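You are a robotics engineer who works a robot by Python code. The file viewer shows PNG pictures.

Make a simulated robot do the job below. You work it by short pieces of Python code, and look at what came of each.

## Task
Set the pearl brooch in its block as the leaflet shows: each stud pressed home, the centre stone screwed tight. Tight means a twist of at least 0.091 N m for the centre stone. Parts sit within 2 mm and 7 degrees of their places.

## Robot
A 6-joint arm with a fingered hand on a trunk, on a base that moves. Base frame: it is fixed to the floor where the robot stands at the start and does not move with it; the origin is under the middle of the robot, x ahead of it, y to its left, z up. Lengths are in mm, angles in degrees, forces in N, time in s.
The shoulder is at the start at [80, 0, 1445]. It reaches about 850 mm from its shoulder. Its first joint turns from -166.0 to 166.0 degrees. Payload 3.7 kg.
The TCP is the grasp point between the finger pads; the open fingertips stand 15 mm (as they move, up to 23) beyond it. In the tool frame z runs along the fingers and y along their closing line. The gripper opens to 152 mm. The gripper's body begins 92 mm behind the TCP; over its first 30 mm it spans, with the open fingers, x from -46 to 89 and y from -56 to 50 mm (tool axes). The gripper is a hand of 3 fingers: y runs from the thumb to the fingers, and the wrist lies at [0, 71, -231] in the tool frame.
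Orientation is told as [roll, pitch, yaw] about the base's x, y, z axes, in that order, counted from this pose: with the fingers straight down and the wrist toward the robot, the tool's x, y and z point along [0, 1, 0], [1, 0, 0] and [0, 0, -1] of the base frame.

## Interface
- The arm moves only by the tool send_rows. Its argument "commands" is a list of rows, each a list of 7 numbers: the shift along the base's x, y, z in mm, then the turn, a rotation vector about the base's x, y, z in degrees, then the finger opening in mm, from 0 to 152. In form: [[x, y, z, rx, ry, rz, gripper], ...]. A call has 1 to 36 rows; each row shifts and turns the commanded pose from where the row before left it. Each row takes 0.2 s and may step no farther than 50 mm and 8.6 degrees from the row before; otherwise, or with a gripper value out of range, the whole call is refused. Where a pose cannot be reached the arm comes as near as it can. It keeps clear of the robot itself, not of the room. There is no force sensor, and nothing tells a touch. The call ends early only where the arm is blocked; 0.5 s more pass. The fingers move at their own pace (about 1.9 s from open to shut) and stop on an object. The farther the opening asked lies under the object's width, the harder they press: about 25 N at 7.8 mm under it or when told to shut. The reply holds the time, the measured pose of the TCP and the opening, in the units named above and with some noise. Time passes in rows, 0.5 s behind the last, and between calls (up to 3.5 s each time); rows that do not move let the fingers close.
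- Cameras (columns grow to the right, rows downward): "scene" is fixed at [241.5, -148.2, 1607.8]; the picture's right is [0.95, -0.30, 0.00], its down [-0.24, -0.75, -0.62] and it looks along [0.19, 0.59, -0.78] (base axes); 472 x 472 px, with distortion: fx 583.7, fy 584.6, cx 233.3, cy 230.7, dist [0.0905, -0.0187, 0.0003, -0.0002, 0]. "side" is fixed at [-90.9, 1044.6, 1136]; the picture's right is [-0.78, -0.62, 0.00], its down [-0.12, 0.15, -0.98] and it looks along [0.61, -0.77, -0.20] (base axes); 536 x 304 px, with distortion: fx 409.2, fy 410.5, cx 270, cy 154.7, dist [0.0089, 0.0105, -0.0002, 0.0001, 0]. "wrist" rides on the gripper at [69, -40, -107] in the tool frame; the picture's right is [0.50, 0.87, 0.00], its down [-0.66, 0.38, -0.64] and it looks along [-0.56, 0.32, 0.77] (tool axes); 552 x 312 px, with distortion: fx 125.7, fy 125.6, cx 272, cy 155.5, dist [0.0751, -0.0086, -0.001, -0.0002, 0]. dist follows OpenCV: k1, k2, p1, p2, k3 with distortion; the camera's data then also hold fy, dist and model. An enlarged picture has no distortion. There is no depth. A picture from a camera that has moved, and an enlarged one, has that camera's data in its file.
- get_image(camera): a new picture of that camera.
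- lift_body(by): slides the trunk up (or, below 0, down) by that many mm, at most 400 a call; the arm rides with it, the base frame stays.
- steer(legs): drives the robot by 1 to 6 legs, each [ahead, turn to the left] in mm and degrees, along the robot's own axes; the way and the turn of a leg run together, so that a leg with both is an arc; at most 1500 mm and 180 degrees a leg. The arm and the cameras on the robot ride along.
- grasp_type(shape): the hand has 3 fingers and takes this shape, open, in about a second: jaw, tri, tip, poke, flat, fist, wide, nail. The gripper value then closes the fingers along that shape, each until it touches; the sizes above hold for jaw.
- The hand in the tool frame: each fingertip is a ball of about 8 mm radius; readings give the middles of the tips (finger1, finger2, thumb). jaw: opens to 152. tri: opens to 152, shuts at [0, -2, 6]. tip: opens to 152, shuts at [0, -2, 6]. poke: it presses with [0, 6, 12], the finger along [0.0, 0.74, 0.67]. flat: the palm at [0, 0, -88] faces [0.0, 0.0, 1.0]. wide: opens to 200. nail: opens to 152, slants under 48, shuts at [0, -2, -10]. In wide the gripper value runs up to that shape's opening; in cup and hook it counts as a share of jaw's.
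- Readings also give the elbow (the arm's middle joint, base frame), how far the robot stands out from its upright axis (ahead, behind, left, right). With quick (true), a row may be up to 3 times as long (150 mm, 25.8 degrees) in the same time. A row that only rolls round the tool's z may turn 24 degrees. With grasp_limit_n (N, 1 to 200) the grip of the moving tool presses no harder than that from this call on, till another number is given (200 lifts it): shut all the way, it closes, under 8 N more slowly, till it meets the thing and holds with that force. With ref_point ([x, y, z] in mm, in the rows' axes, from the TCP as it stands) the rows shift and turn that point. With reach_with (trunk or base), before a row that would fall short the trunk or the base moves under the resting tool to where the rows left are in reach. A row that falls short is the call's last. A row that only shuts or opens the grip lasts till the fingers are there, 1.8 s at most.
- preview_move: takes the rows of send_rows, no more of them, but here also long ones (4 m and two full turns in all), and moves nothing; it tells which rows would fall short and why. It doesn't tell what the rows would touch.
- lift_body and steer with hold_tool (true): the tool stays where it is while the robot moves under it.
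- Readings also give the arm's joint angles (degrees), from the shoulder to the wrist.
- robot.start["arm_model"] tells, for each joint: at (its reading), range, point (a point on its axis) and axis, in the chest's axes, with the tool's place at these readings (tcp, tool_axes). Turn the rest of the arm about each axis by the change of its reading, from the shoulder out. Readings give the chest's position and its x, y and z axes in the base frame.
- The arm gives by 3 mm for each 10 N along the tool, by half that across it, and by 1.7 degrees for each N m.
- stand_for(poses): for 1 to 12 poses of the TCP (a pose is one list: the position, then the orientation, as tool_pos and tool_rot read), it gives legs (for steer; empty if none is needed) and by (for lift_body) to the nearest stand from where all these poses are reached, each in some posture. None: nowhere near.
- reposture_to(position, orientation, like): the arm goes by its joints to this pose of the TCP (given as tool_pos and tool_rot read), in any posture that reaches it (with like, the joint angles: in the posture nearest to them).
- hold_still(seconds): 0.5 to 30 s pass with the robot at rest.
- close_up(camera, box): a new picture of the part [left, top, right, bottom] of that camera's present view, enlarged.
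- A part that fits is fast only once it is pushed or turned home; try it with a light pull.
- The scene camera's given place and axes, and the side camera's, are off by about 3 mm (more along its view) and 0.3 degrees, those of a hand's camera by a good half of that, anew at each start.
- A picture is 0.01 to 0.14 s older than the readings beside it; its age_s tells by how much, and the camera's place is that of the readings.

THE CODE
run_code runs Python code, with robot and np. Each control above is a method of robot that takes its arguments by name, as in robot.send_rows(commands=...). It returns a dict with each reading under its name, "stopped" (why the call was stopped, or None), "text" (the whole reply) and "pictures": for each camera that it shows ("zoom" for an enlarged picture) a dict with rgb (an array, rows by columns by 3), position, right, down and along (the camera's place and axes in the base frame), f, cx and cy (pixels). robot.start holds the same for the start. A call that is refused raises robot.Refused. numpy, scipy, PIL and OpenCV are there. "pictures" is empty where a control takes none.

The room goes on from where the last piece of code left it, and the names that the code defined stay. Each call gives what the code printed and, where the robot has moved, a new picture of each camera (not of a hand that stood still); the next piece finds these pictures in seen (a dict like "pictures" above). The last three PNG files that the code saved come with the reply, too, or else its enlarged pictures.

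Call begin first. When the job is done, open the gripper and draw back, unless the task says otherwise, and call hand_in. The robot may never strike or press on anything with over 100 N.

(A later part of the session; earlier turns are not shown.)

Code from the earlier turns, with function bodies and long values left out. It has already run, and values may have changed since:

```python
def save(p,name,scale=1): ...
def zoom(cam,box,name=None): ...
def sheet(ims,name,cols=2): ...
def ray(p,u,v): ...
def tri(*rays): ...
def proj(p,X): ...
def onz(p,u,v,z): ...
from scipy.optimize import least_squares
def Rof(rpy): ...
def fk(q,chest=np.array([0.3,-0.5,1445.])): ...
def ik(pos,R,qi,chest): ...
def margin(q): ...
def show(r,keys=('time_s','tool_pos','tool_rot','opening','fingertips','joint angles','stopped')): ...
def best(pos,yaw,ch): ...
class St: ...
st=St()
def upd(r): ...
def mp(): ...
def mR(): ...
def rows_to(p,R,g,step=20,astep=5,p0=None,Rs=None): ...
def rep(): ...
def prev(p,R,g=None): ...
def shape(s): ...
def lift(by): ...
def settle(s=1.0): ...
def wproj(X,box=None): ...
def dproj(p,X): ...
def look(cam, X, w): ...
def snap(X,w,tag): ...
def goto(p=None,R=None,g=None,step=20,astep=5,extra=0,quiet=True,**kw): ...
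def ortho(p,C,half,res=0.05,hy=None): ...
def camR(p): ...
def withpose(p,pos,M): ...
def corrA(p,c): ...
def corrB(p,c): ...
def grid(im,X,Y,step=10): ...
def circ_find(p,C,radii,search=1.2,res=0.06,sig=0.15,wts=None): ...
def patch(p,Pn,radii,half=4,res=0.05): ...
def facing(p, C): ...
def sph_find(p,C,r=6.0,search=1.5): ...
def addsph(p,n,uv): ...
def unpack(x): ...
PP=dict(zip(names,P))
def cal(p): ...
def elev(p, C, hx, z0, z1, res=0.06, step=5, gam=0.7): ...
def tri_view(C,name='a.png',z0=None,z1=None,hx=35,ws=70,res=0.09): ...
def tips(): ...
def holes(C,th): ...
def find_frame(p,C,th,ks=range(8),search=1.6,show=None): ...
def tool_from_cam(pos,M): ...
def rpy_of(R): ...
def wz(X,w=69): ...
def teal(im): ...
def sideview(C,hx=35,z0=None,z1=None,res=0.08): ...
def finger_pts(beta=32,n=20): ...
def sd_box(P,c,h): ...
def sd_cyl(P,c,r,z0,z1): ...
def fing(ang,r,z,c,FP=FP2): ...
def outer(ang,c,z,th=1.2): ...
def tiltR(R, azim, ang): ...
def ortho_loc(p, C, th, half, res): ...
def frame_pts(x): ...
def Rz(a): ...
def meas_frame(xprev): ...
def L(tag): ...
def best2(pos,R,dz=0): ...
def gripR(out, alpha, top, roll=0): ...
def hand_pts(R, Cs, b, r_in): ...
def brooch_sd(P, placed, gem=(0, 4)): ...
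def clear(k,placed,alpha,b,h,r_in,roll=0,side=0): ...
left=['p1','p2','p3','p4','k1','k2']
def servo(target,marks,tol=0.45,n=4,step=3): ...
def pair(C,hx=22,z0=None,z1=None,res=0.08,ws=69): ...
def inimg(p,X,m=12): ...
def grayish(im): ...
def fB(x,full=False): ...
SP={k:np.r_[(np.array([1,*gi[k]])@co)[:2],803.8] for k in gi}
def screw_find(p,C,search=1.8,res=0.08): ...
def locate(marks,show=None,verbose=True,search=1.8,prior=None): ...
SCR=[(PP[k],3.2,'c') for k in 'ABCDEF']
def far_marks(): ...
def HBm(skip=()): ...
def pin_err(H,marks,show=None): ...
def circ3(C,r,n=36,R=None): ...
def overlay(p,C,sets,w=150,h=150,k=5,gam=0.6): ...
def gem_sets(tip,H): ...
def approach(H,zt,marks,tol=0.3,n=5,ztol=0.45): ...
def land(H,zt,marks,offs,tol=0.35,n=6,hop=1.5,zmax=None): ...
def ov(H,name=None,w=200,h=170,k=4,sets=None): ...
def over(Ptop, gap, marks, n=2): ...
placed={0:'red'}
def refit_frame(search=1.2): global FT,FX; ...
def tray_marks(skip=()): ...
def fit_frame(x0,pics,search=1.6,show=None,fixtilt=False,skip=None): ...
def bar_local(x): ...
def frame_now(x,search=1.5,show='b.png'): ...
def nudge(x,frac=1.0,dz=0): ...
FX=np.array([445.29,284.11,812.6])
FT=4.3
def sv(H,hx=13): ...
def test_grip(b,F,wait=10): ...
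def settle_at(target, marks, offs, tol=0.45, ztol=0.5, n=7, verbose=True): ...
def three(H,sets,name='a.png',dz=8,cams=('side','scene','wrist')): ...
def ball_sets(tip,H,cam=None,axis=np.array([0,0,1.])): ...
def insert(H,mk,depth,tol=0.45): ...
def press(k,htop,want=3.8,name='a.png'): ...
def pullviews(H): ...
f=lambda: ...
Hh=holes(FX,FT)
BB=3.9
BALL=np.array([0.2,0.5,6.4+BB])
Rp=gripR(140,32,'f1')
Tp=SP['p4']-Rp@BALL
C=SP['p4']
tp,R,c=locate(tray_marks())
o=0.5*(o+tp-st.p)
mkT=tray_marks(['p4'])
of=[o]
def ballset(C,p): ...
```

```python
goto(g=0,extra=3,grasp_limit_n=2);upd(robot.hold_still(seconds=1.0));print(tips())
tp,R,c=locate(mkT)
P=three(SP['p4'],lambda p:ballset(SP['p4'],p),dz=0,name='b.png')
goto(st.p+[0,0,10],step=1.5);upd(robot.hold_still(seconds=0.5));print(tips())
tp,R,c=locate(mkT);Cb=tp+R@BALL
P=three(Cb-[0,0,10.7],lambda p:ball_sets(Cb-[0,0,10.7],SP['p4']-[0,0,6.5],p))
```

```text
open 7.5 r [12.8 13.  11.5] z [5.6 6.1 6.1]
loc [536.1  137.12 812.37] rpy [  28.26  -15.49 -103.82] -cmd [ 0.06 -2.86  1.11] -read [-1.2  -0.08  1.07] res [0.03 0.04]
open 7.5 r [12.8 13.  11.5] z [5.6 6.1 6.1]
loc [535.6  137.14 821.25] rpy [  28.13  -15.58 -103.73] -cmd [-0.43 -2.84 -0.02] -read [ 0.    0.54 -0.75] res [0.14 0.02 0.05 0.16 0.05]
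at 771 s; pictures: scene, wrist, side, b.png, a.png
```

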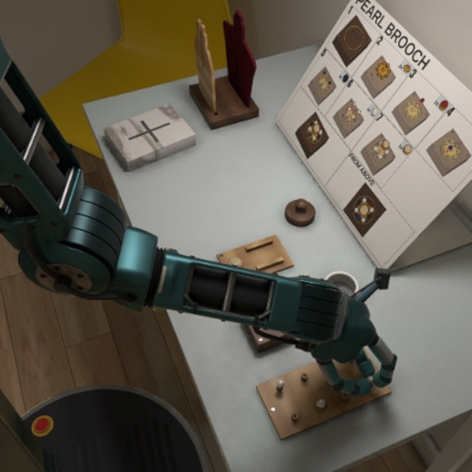

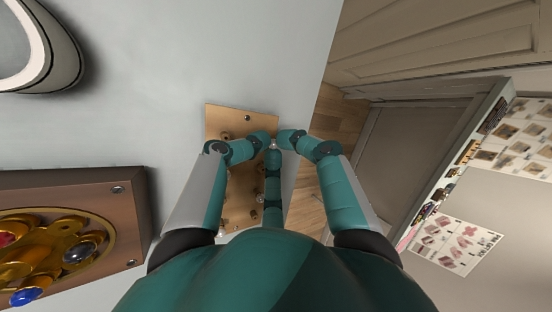

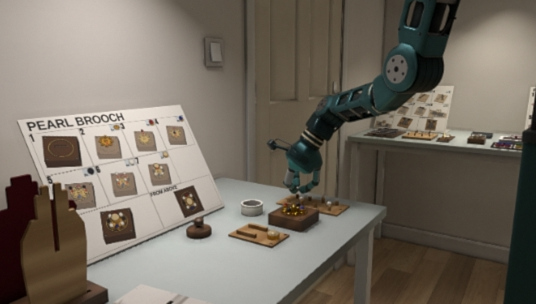

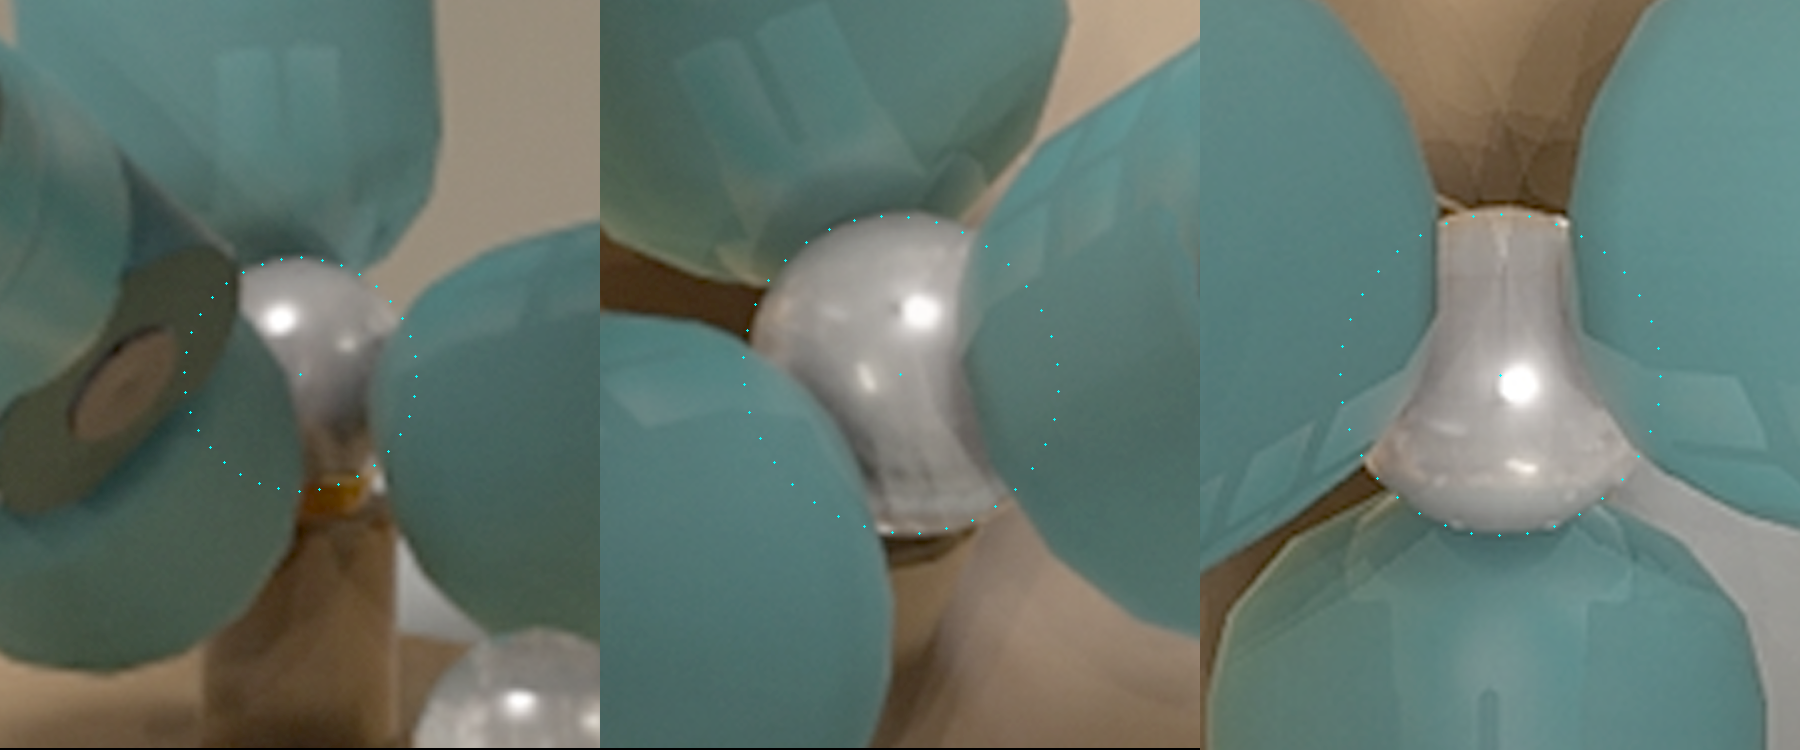

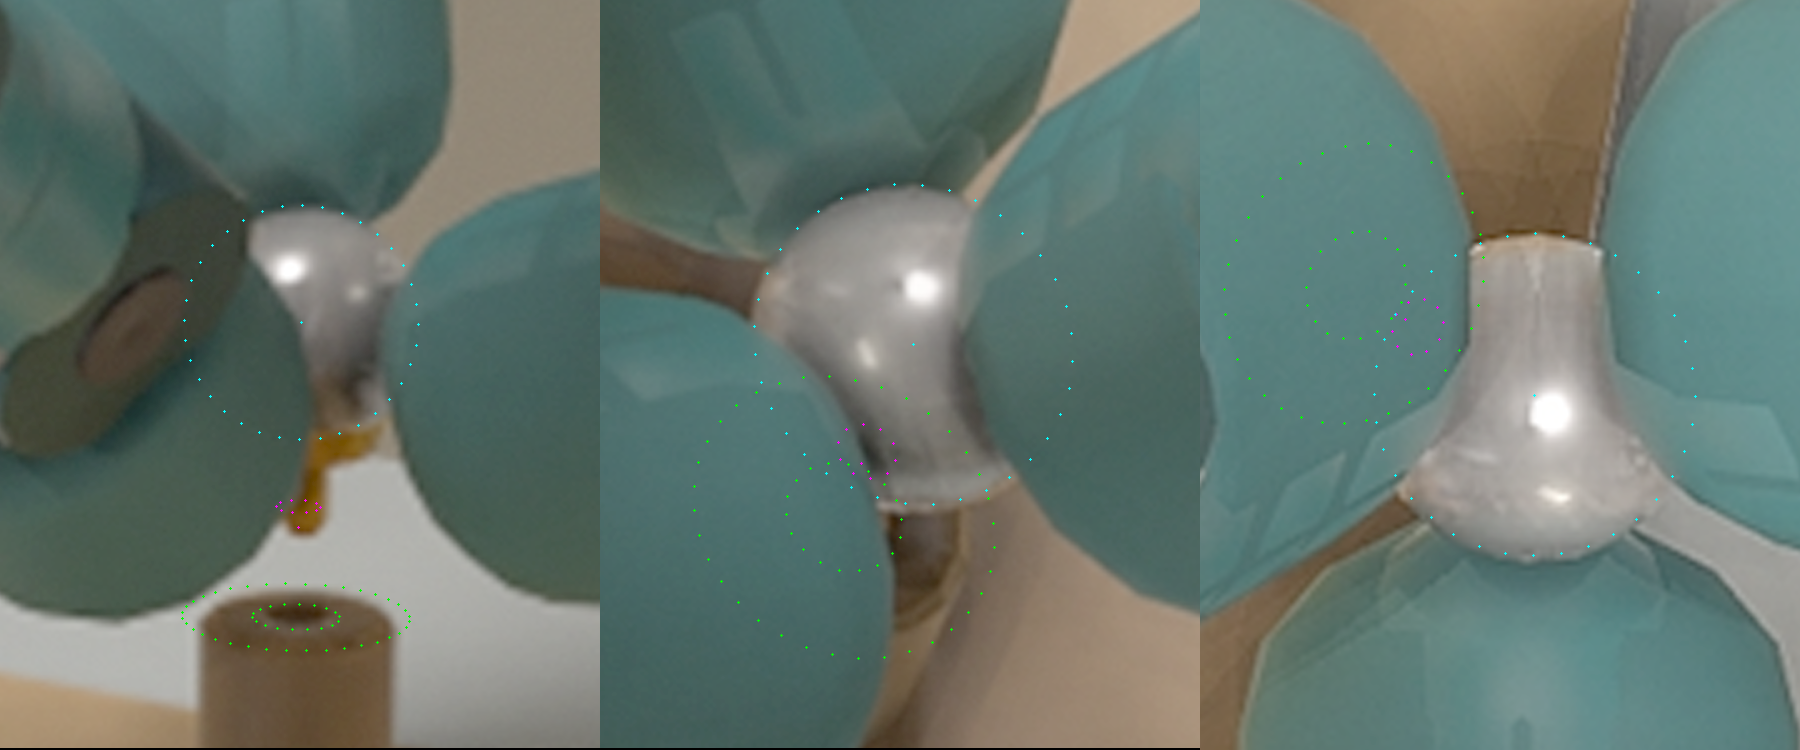

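```python
left.remove('p4')
PIN=BALL+Rp.T@np.array([0,0,-10.8])
H=holes(FX,FT)[3];mk=far_marks()+HBm([0,4,2,6,3])
goto(st.p+[0,0,60],step=10)
goto(H+[0,3.4,45]-Rp@PIN)
goto(H+[0.5,3.4,8]-Rp@PIN,step=5);upd(robot.hold_still(seconds=0.7))
e=pin_err(H,mk,show='b.png');print(tips())
P=three(H,lambda p:ball_sets(st.tp+st.tR@PIN,H,p))
```

```text
loc [424.6  302.1  840.27] rpy [  28.1   -15.61 -103.82] -cmd [-0.13 -3.79  0.36] -read [-0.3   0.3   0.27] res [0.33 0.12 0.18 0.02 0.13 0.18 0.13 0.2  0.11 0.13]
   pin - hole [ 0.25 -0.45  8.35]
open 7.6 r [12.8 13.  11.5] z [5.6 6.1 6.1]
at 778 s; pictures: scene, wrist, side, b.png, a.png
```

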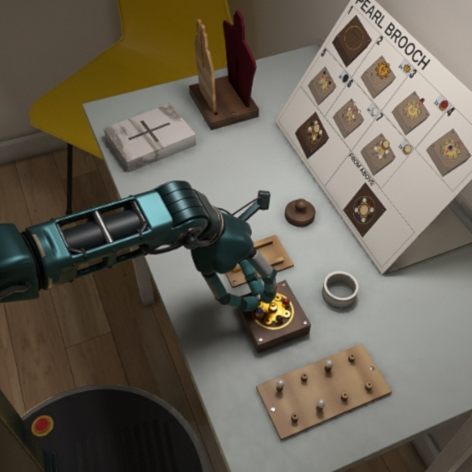

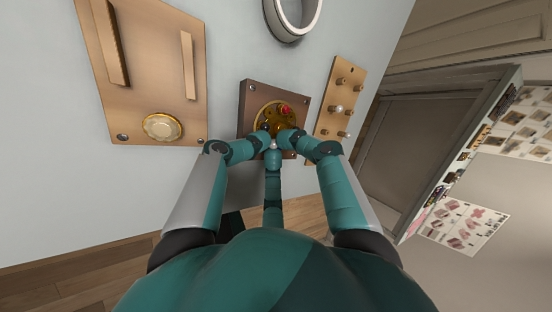

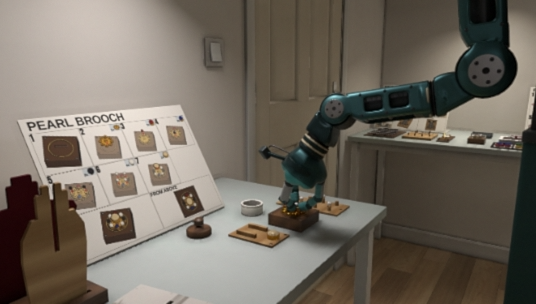

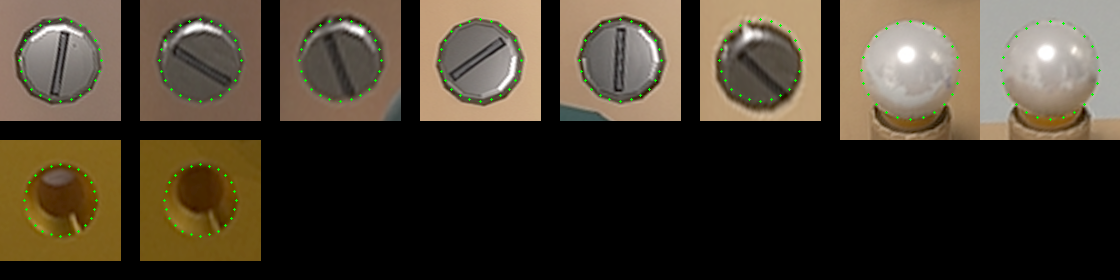

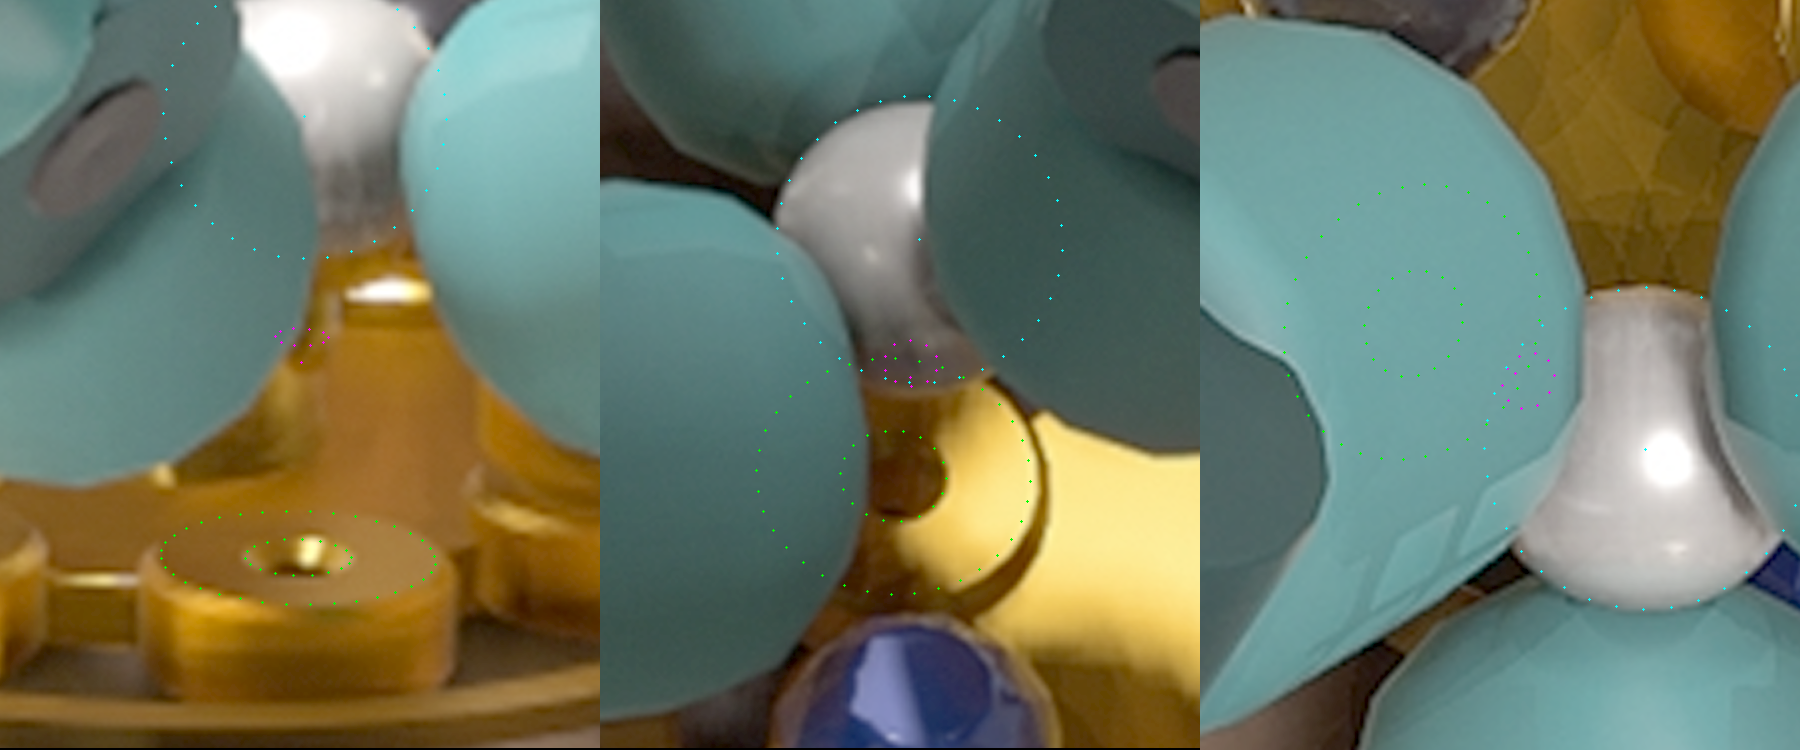

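```python
def pinview(az,top,pos):
    R=gripR(az,32,top);goto(np.array(pos)+[0,3.4,0]-R@PIN);upd(robot.hold_still(seconds=0.7))
    tp,R,c=locate(far_marks()+HBm(list(placed)),verbose=True);T=tp+R@PIN
    p=cal(look('side',T,24));q,Bm=facing(p,T)
    S_=[(T,(255,0,255)),(circ3(T+[0,0,1.1],1.1,10,Bm.T),(255,0,255)),(circ3(tp+R@BALL,5.85,36,Bm.T),(0,255,255)),(circ3(T+[0,0,4.2],3.4,18),(0,255,0))]
    return overlay(p,T+[0,0,5],S_,w=150,h=170,k=4),(p,tp,R,T)
goto(st.p+[0,0,30],step=6)
V=[];ims=[]
for az in (140,125,106):
    im,v=pinview(az,'f1',[H[0],H[1],878]);V.append(v);ims.append(im)
sheet(ims,'a.png',3)
```

```text
loc [424.66 303.25 897.64] rpy [  28.2   -15.56 -103.82] -cmd [ 0.43 -2.65  0.33] -read [ 0.26 -0.05 -0.36] res [0.42 0.26 0.07 0.05 0.24 0.11 0.19 0.1  0.1  0.15]
loc [424.68 303.24 897.65] rpy [  28.19  -15.56 -103.83] -cmd [-0.73 -3.62  0.34] -read [ 0.28 -0.06 -0.35] res [0.42 0.25 0.06 0.06 0.32 0.1  0.22 0.1  0.1  0.17]
loc [426.72 304.29 899.1 ] rpy [  28.15  -15.59 -103.84] -cmd [-0.47 -3.3   1.79] -read [-0.18 -0.11  0.8 ] res [0.41 0.25 0.04 0.06 0.28 0.13 0.15 0.06 0.14]
at 783 s; pictures: scene, wrist, side, a.png
```

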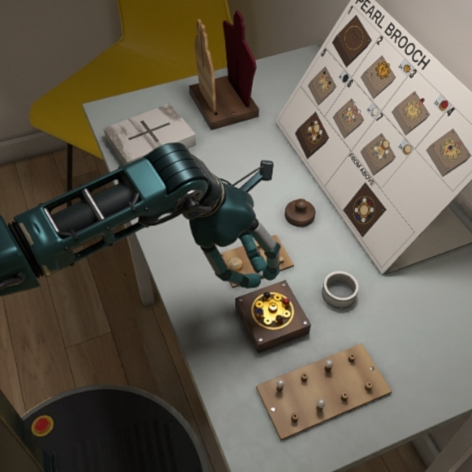

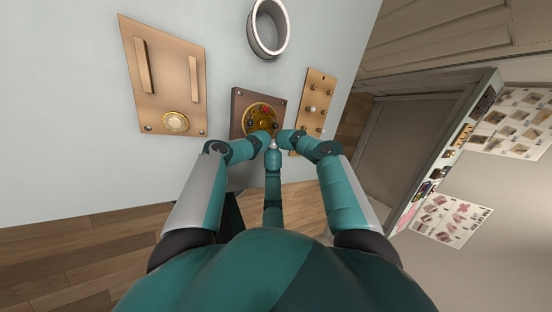

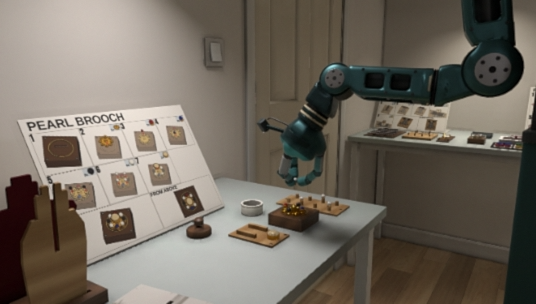

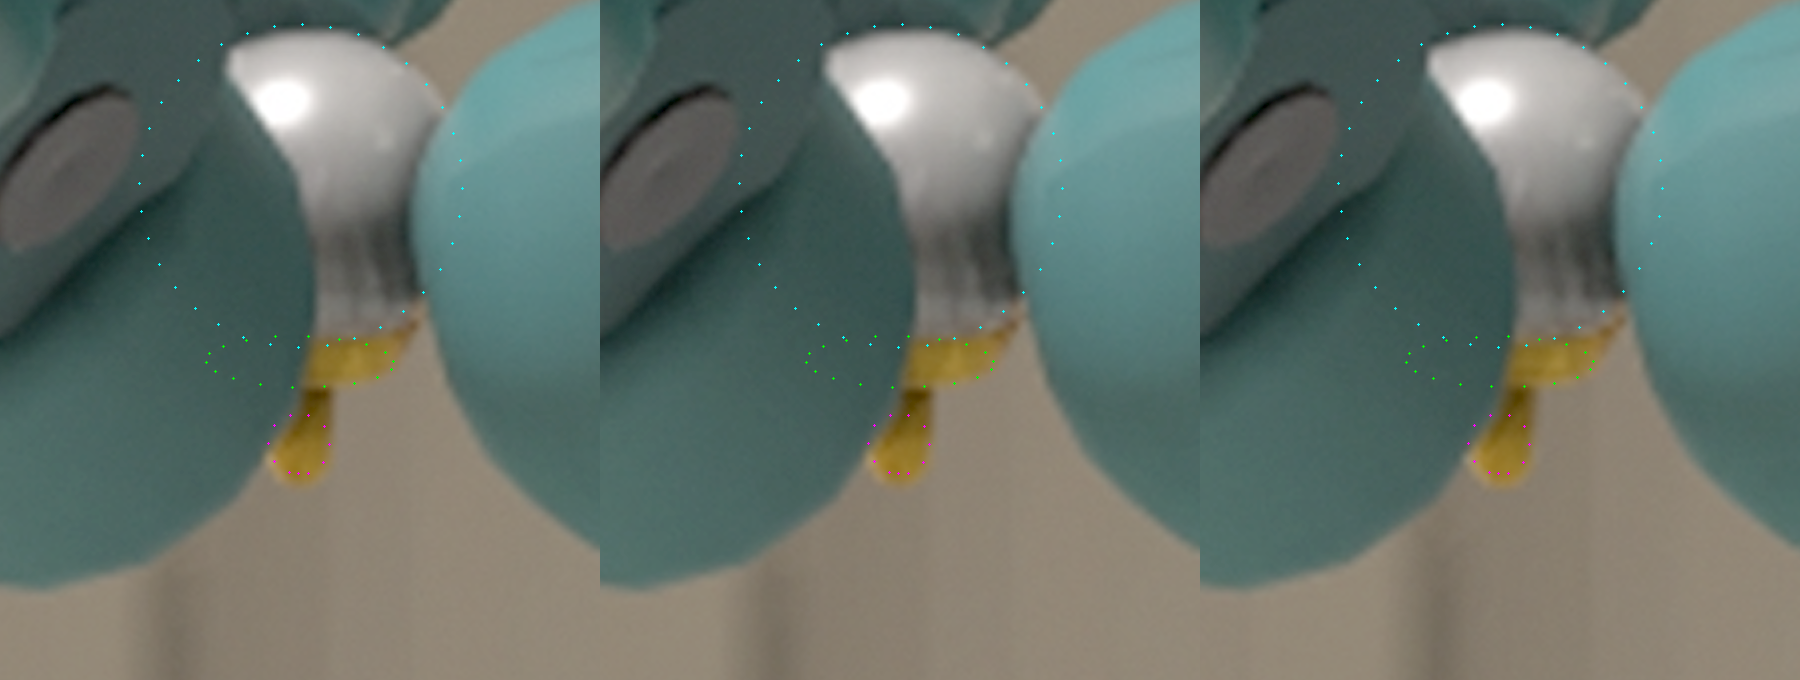

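```python
def pinview(az,top,pos,alpha=32):
    R=gripR(az,alpha,top);goto(np.array(pos)+[0,3.4,0]-R@PIN,R,astep=3);upd(robot.hold_still(seconds=0.7))
    tp,R,c=locate(far_marks()+HBm(list(placed)),verbose=True);T=tp+R@PIN
    p=cal(look('side',T,24));q,Bm=facing(p,T)
    S_=[(T,(255,0,255)),(circ3(T+[0,0,1.1],1.1,10,Bm.T),(255,0,255)),(circ3(tp+R@BALL,5.85,36,Bm.T),(0,255,255)),(circ3(T+[0,0,4.2],3.4,18),(0,255,0))]
    return overlay(p,T+[0,0,5],S_,w=150,h=170,k=4),(p,tp,R,T)
V=V[:1];ims=ims[:1]
for az in (124,107):
    im,v=pinview(az,'f1',[H[0],H[1],878]);V.append(v);ims.append(im)
sheet(ims,'a.png',3)
```

```text
loc [425.19 303.99 897.96] rpy [  28.11  -15.64 -119.72] -cmd [-0.31 -2.92  0.64] -read [ 1.49 -0.51 -1.04] res [0.28 0.19 0.19 0.15 0.17 0.07 0.12 0.07 0.09 0.13 0.15]
loc [427.25 304.16 898.3 ] rpy [  28.04  -15.56 -136.59] -cmd [ 0.16 -3.4   0.99] -read [-0.45  0.96 -0.1 ] res [0.35 0.18 0.2  0.13 0.84 0.13 0.17 0.08 0.05 0.09 0.04 0.08 0.15 0.15]
at 787 s; pictures: scene, wrist, side, a.png
```

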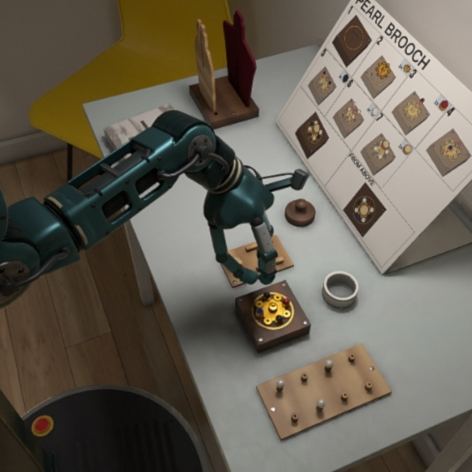

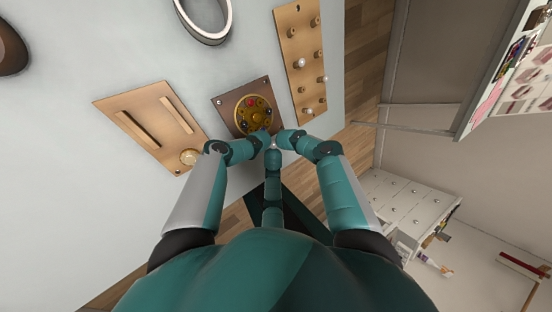

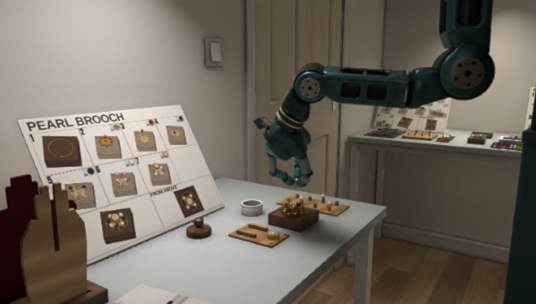

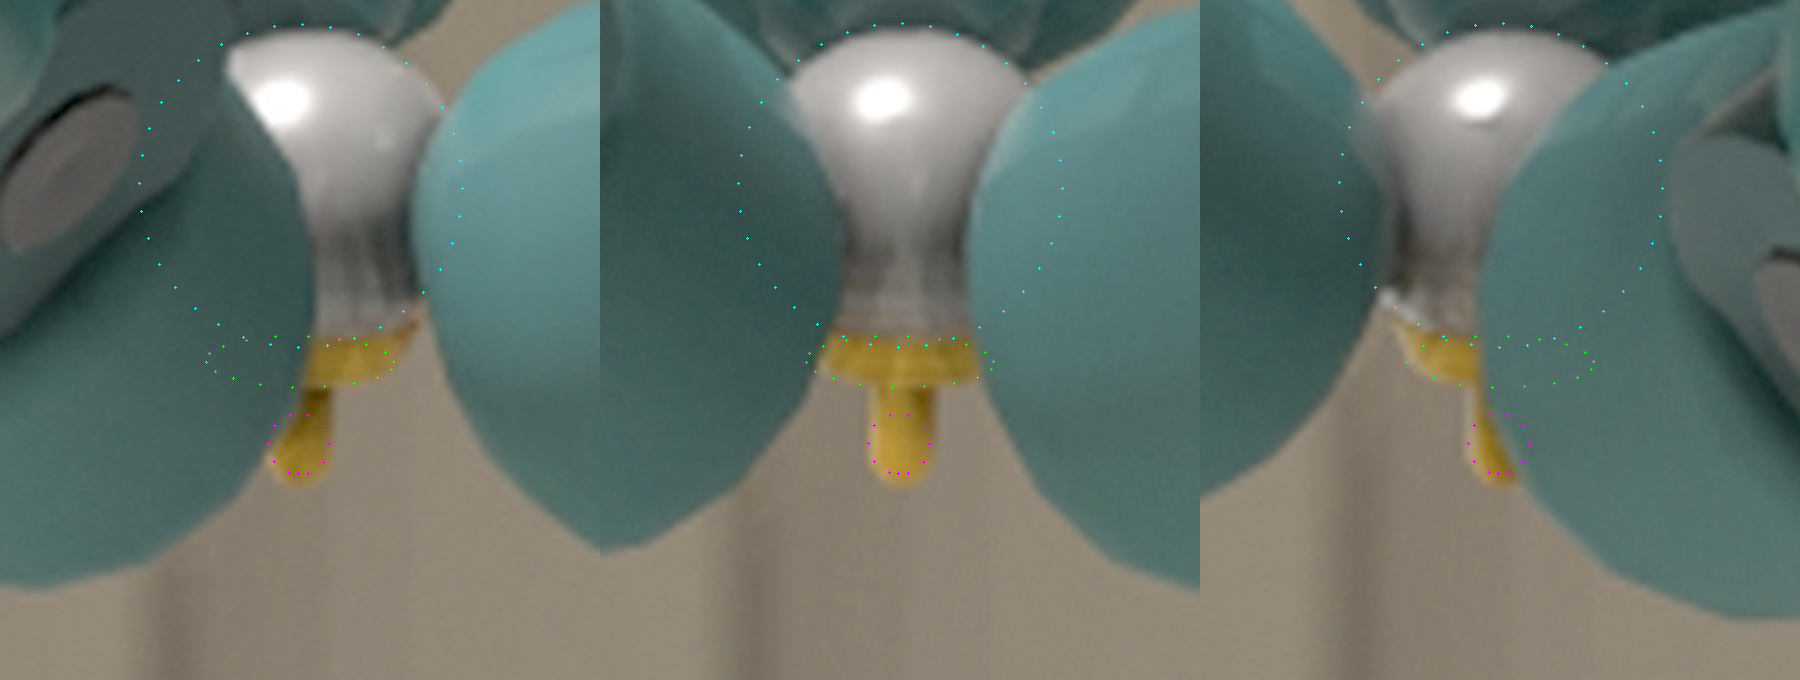

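```python
PIN=BALL+Rp.T@np.array([0,0,-11.15])
for h in (2.5,1.6,0.8):
    for rin in (4.3,6,7.9):
        print(h,rin,{k:round(float(v),1) for k,v in clear(3,[0,2,4,6],32,3.9,h,rin).items()})
R3=gripR(FT+135,32,'f1')
goto(H+[0,3.4,30]-R3@PIN,R3,astep=3)
goto(H+[0.2,3.5,6]-R3@PIN,step=4);upd(robot.hold_still(seconds=0.5))
e=pin_err(H,mk);o=st.tp-st.p
goto(H+[0,0,1.5]-st.tR@PIN-o,step=1.5);upd(robot.hold_still(seconds=0.5))
e=pin_err(H,mk);print(tips())
P=three(H,lambda p:ball_sets(st.tp+st.tR@PIN,H,p),dz=4)
```

```text
2.5 4.3 {'post': 1.9, 'screw': 0.3, 'block': 1.9, 'sock': 1.6, 'nb': -0.7}
2.5 6 {'post': 2.6, 'screw': -0.2, 'block': 1.4, 'sock': 1.9, 'nb': -0.3}
2.5 7.9 {'post': 3.5, 'screw': -0.2, 'block': 0.9, 'sock': 2.2, 'nb': 0.4}
1.6 4.3 {'post': 1.1, 'screw': 0.3, 'block': 1.0, 'sock': 1.3, 'nb': -0.7}
1.6 6 {'post': 1.8, 'screw': -0.2, 'block': 0.5, 'sock': 1.2, 'nb': -0.3}
1.6 7.9 {'post': 2.6, 'screw': -0.7, 'block': 0.0, 'sock': 1.7, 'nb': 0.4}
0.8 4.3 {'post': 0.5, 'screw': -0.3, 'block': 0.2, 'sock': 0.6, 'nb': -0.7}
0.8 6 {'post': 1.1, 'screw': -0.8, 'block': -0.3, 'sock': 1.0, 'nb': -0.3}
0.8 7.9 {'post': 1.8, 'screw': -0.9, 'block': -0.8, 'sock': 1.3, 'nb': 0.4}
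loc [424.65 303.79 840.92] rpy [  28.25  -15.47 -103.68] -cmd [ 0.25 -2.18  2.66] -read [-0.65  0.09 -0.28] res [0.33 0.12 0.21 0.02 0.06 0.16 0.15 0.17 0.12 0.12]
   pin - hole [0.37 1.29 8.65]
loc [424.34 301.45 832.51] rpy [  28.21  -15.47 -103.22] -cmd [ 0.31 -3.23  1.4 ] -read [-0.66 -0.25 -0.39] res [0.35 0.17 0.24 0.04 0.03 0.21 0.1  0.18 0.47 0.32]
   pin - hole [ 0.08 -1.02  0.23]
open 7.5 r [12.8 13.  11.5] z [5.6 6.1 5.3]
at 794 s; pictures: scene, wrist, side, a.png
```

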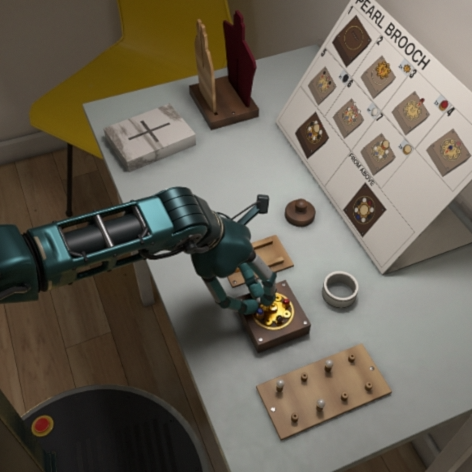

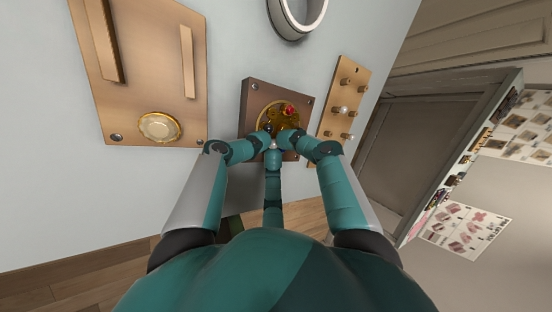

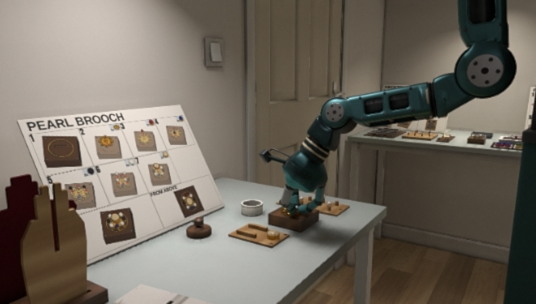

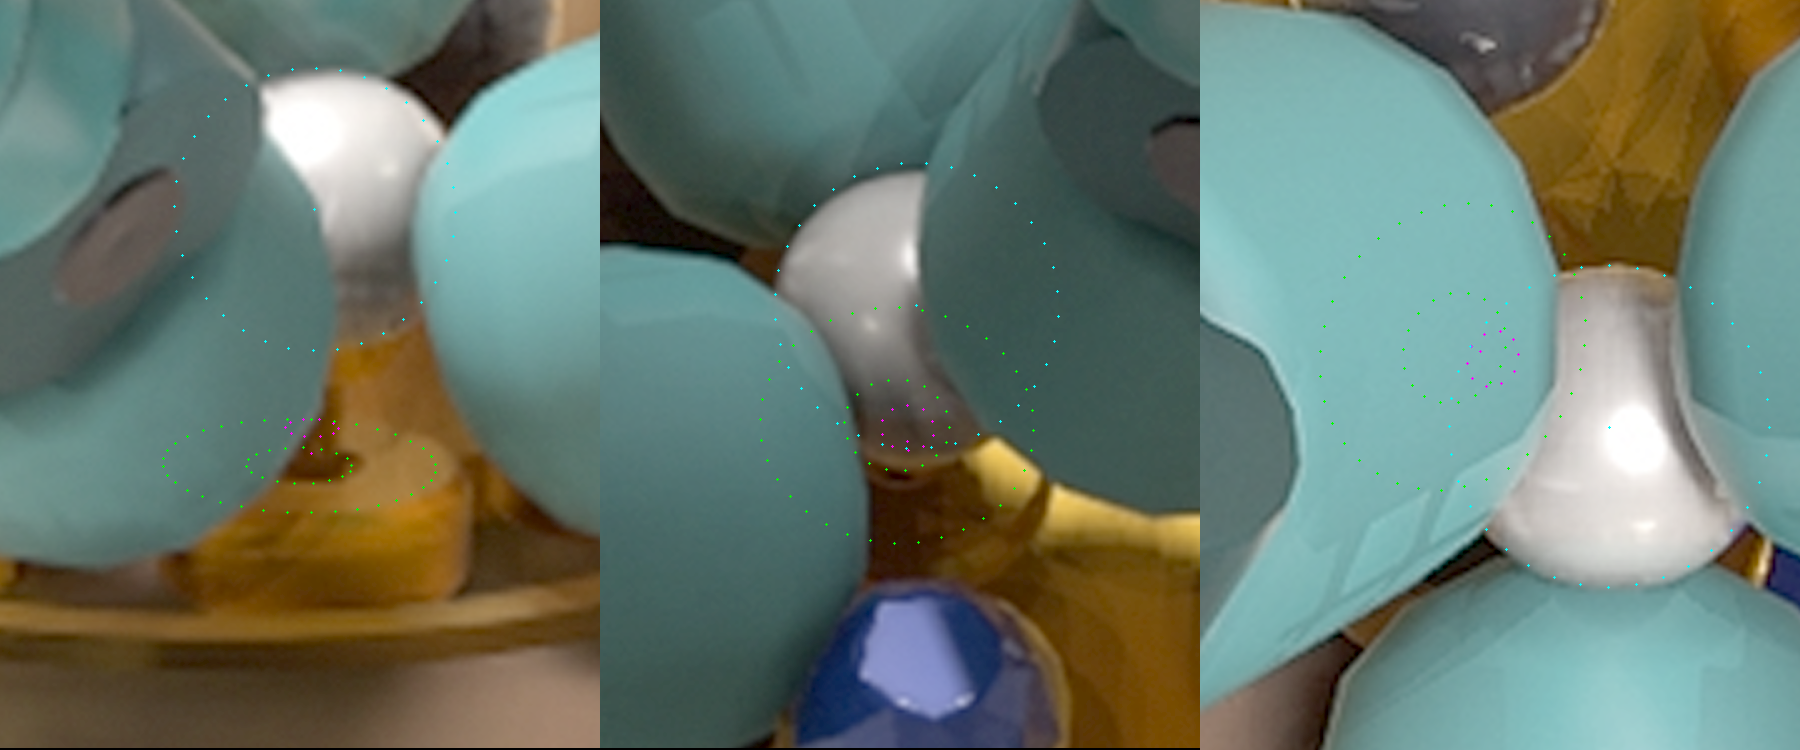

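```python
def frame_fix(skip,show='b.png',search=1.3,relocate=True):
    global FX,FT
    if relocate: locate(far_marks())
    pics=[corrA(wz(FX,80),st.c),cal(look('scene',FX,55))];O=[];ims=[]
    for p in pics:
        for k,h in enumerate(holes(FX,FT)):
            if k in skip or k in placed or not inimg(p,h) or teal(patch(p,h,[],3.2,0.2))>0.03: continue
            Pn,s_,_=circ_find(p,h,[2.2],search,res=0.08);O.append((k,Pn,p['cam']));ims.append(patch(p,Pn,[2.2],3.4,0.06))
    f=lambda x:np.r_[np.concatenate([(holes([x[0],x[1],FX[2]],x[2])[k]-Pn)[:2] for k,Pn,_ in O]),0.15*(x[0]-FX[0]),0.15*(x[1]-FX[1]),0.04*(x[2]-FT)]
    if not O: print('no socket seen');return
    s=least_squares(f,[FX[0],FX[1],FT],loss='soft_l1',f_scale=0.1)
    print('frame',s.x.round(2),'change',(s.x-[FX[0],FX[1],FT]).round(2),[(k,c,e) for (k,_,c),e in zip(O,np.linalg.norm(s.fun[:-3].reshape(-1,2),axis=1).round(2).tolist())])
    if show: sheet(ims,show,8)
    FX=np.array([s.x[0],s.x[1],FX[2]]);FT=s.x[2]
frame_fix([3]);H=holes(FX,FT)[3];print(H,st.tp+st.tR@PIN-H)
P=three(H,lambda p:ball_sets(st.tp+st.tR@PIN,H,p),dz=4)
```

```text
loc [424.24 301.37 832.56] rpy [  28.25  -15.41 -103.22] -cmd [ 0.21 -3.31  1.44] -read [-0.76 -0.33 -0.34] res [0.27 0.06 0.19 0.13 0.12 0.18 0.18 0.25]
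frame [445.73 283.6    5.79] change [-0.13 -0.54  0.37] [(1, 'wrist', 0.06), (7, 'wrist', 0.08), (1, 'scene', 0.06), (5, 'scene', 0.16), (7, 'scene', 0.1)]
[428.26 297.85 812.6 ] [ 0.21 -0.43  0.28]
at 794 s; pictures: b.png, a.png
```

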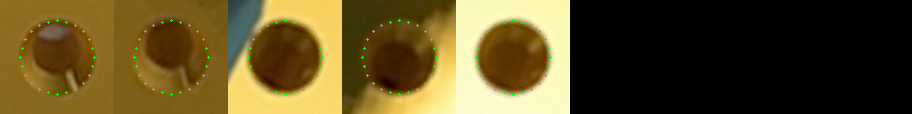

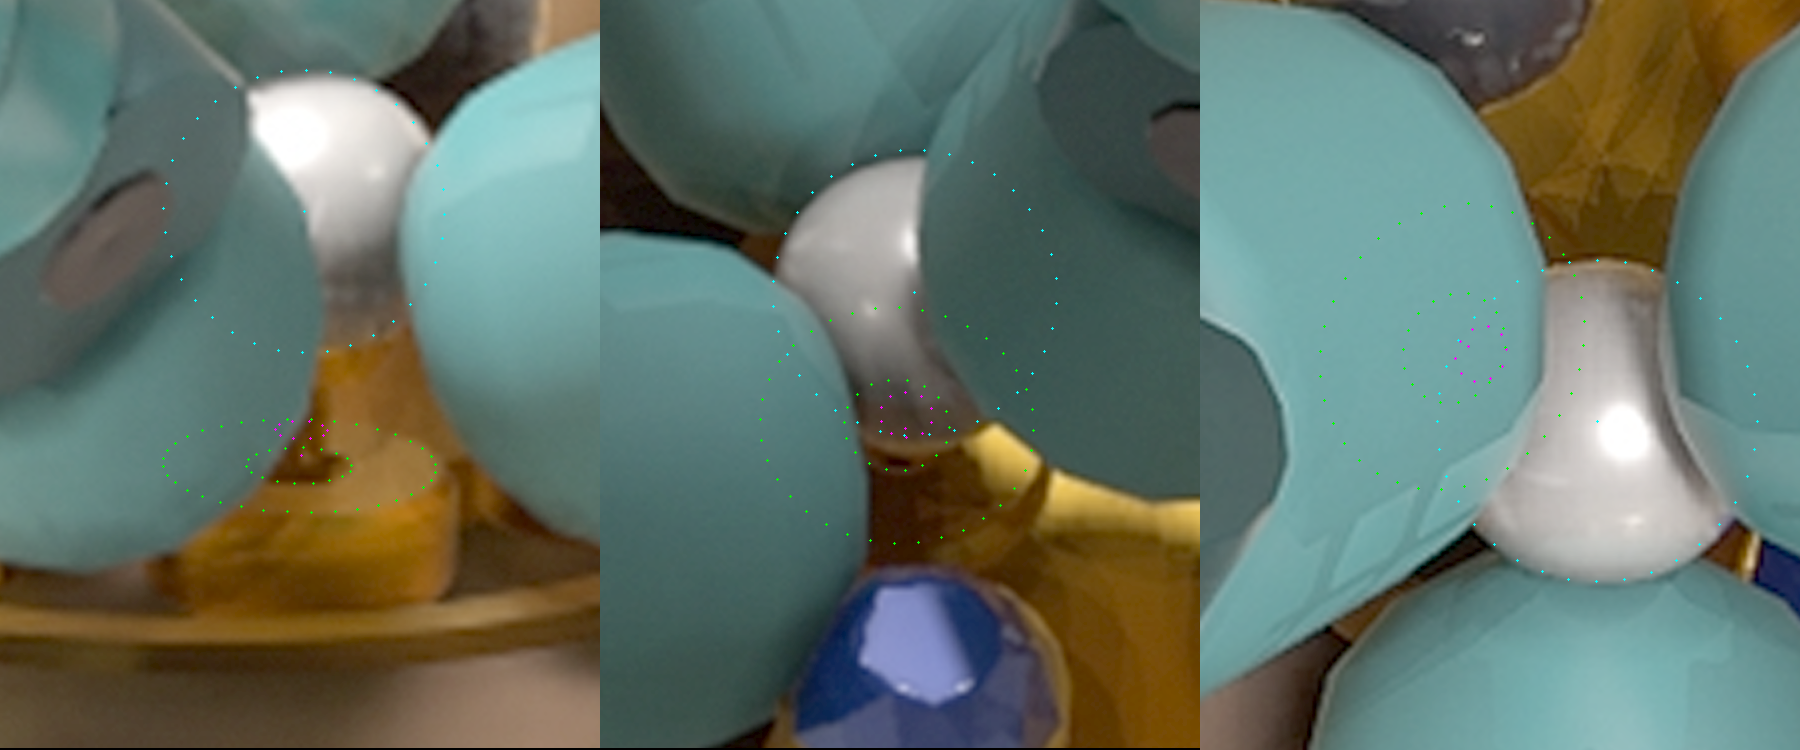

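```python
mk=far_marks()
goto(st.p+[-0.2,0.3,-1.5],step=0.6);upd(robot.hold_still(seconds=0.5))
frame_fix([3],show=None);H=holes(FX,FT)[3];e=st.tp+st.tR@PIN-H;print(e,tips())
if np.linalg.norm(e[:2])<1.0 and e[2]>-2.1:
    goto(st.p+[-0.4*e[0],-0.4*e[1],-2.5-e[2]],step=0.6);upd(robot.hold_still(seconds=0.5))
    frame_fix([3],show=None);H=holes(FX,FT)[3];e=st.tp+st.tR@PIN-H;print(e,tips())
P=three(H,lambda p:ball_sets(st.tp+st.tR@PIN,H,p),dz=4)
```

```text
loc [424.12 301.91 831.45] rpy [  28.27  -15.41 -103.23] -cmd [ 0.29 -3.07  1.84] -read [ 0.12  0.41 -0.05] res [0.28 0.06 0.22 0.1  0.13 0.14 0.15 0.32]
frame [445.7  283.62   5.81] change [-0.03  0.02  0.01] [(1, 'wrist', 0.05), (7, 'wrist', 0.05), (1, 'scene', 0.07), (5, 'scene', 0.15), (7, 'scene', 0.08)]
[ 0.13  0.09 -0.82] open 7.5 r [12.8 13.  11.5] z [5.6 6.1 5.3]
loc [423.11 301.69 828.51] rpy [  28.27  -15.44 -103.21] -cmd [-0.66 -3.25  0.58] -read [-0.79  0.39  0.11] res [0.25 0.11 0.25 0.08 0.14 0.19 0.17 0.24]
frame [445.43 283.31   6.17] change [-0.27 -0.31  0.36] [(1, 'wrist', 0.03), (7, 'wrist', 0.04), (1, 'scene', 0.09), (5, 'scene', 0.13), (7, 'scene', 0.05)]
[-0.51  0.28 -3.76] open 7.5 r [12.8 13.  11.5] z [5.6 6.1 5.3]
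at 796 s; pictures: scene, wrist, side, a.png
```

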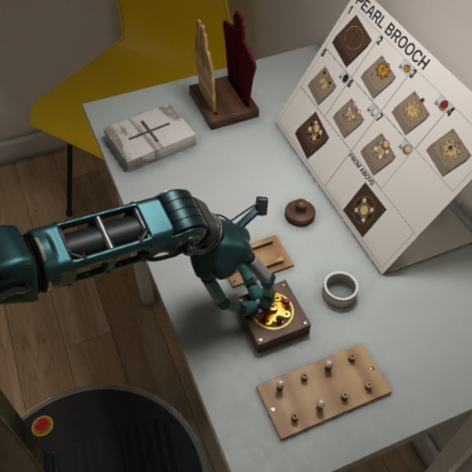

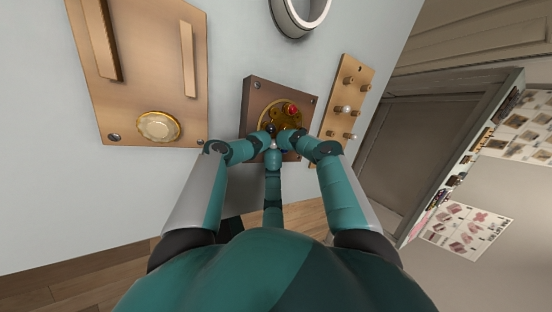

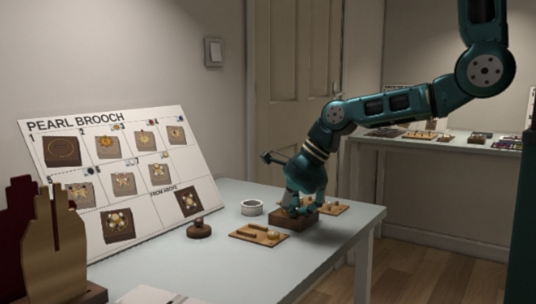

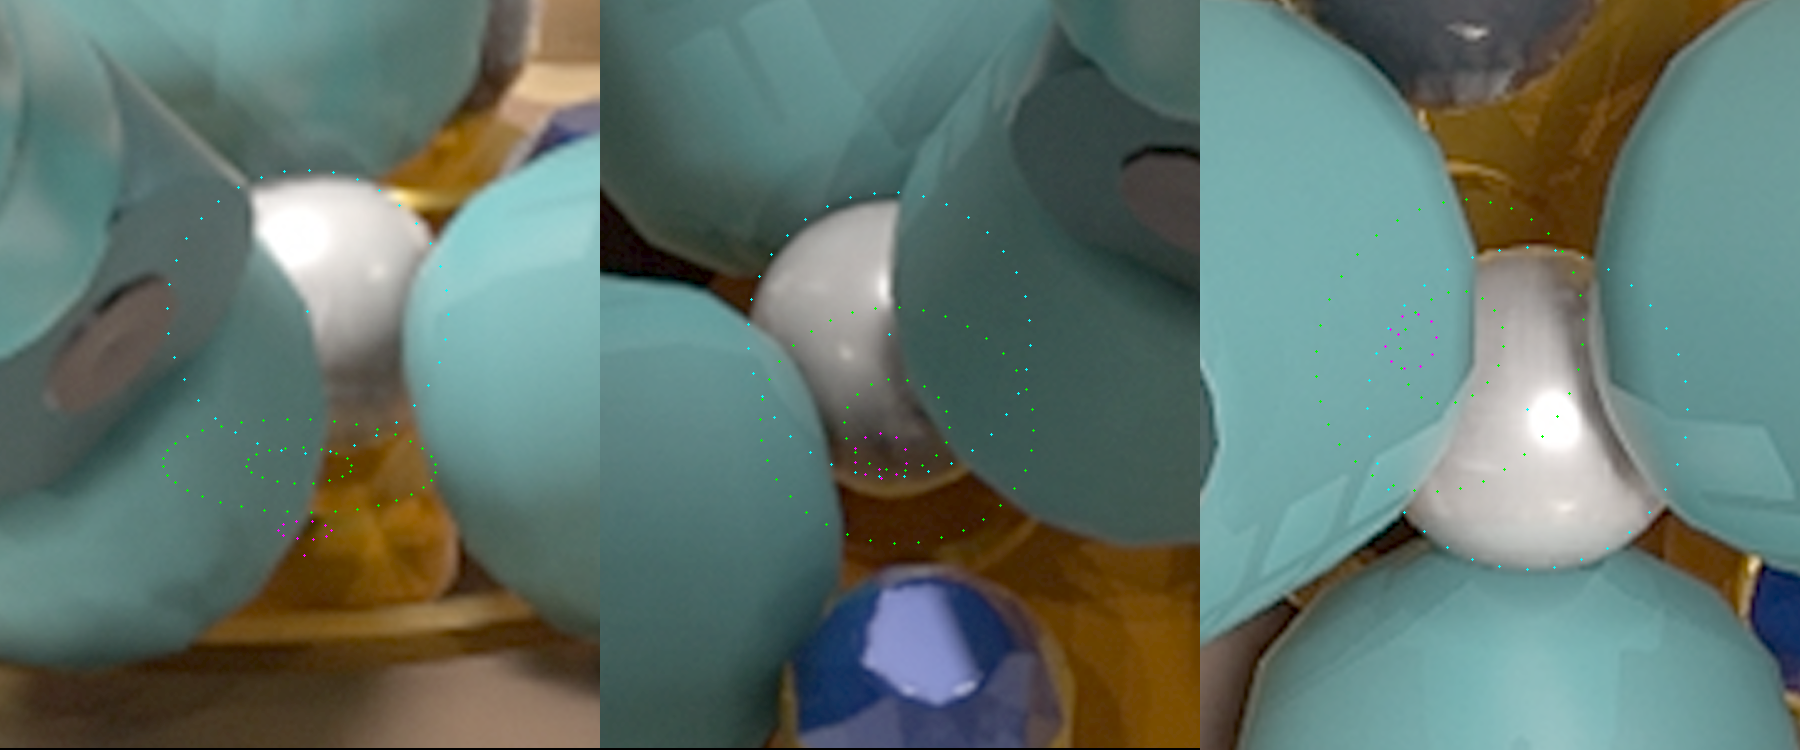

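```python
goto(g=13.5,extra=3);upd(robot.hold_still(seconds=0.8));print(tips());ims=[sv(H)]
placed[3]='pearl'
goto(st.p-6*st.R[:,2],step=1.0);upd(robot.hold_still(seconds=0.5));ims.append(sv(H))
goto(st.p-30*st.R[:,2]+[0,0,15],step=5);upd(robot.hold_still(seconds=0.5));ims.append(sv(H))
goto([440,338,880],[0,0,-145]);shape('poke');st.g=0;upd(robot.hold_still(seconds=0.5))
zc=refit_frame(1.5)
sheet(ims,'b.png',3)
sheet([sideview(FX,38,796,832,0.08),overlay(zc,FX+[0,0,3],[(np.concatenate([circ3(h,2.2,12) for h in holes(FX,FT)]),(0,255,0))],w=420,h=400,k=2)],'a.png',2)
```

```text
open 12.6 r [14.9 15.7 14.2] z [6.6 5.6 5.4]
frame [445.46 283.18 812.6 ] 6.292419084807174 [1, 5, 7] [0.05 0.07 0.04]
at 808 s; pictures: scene, wrist, side, b.png, a.png
```

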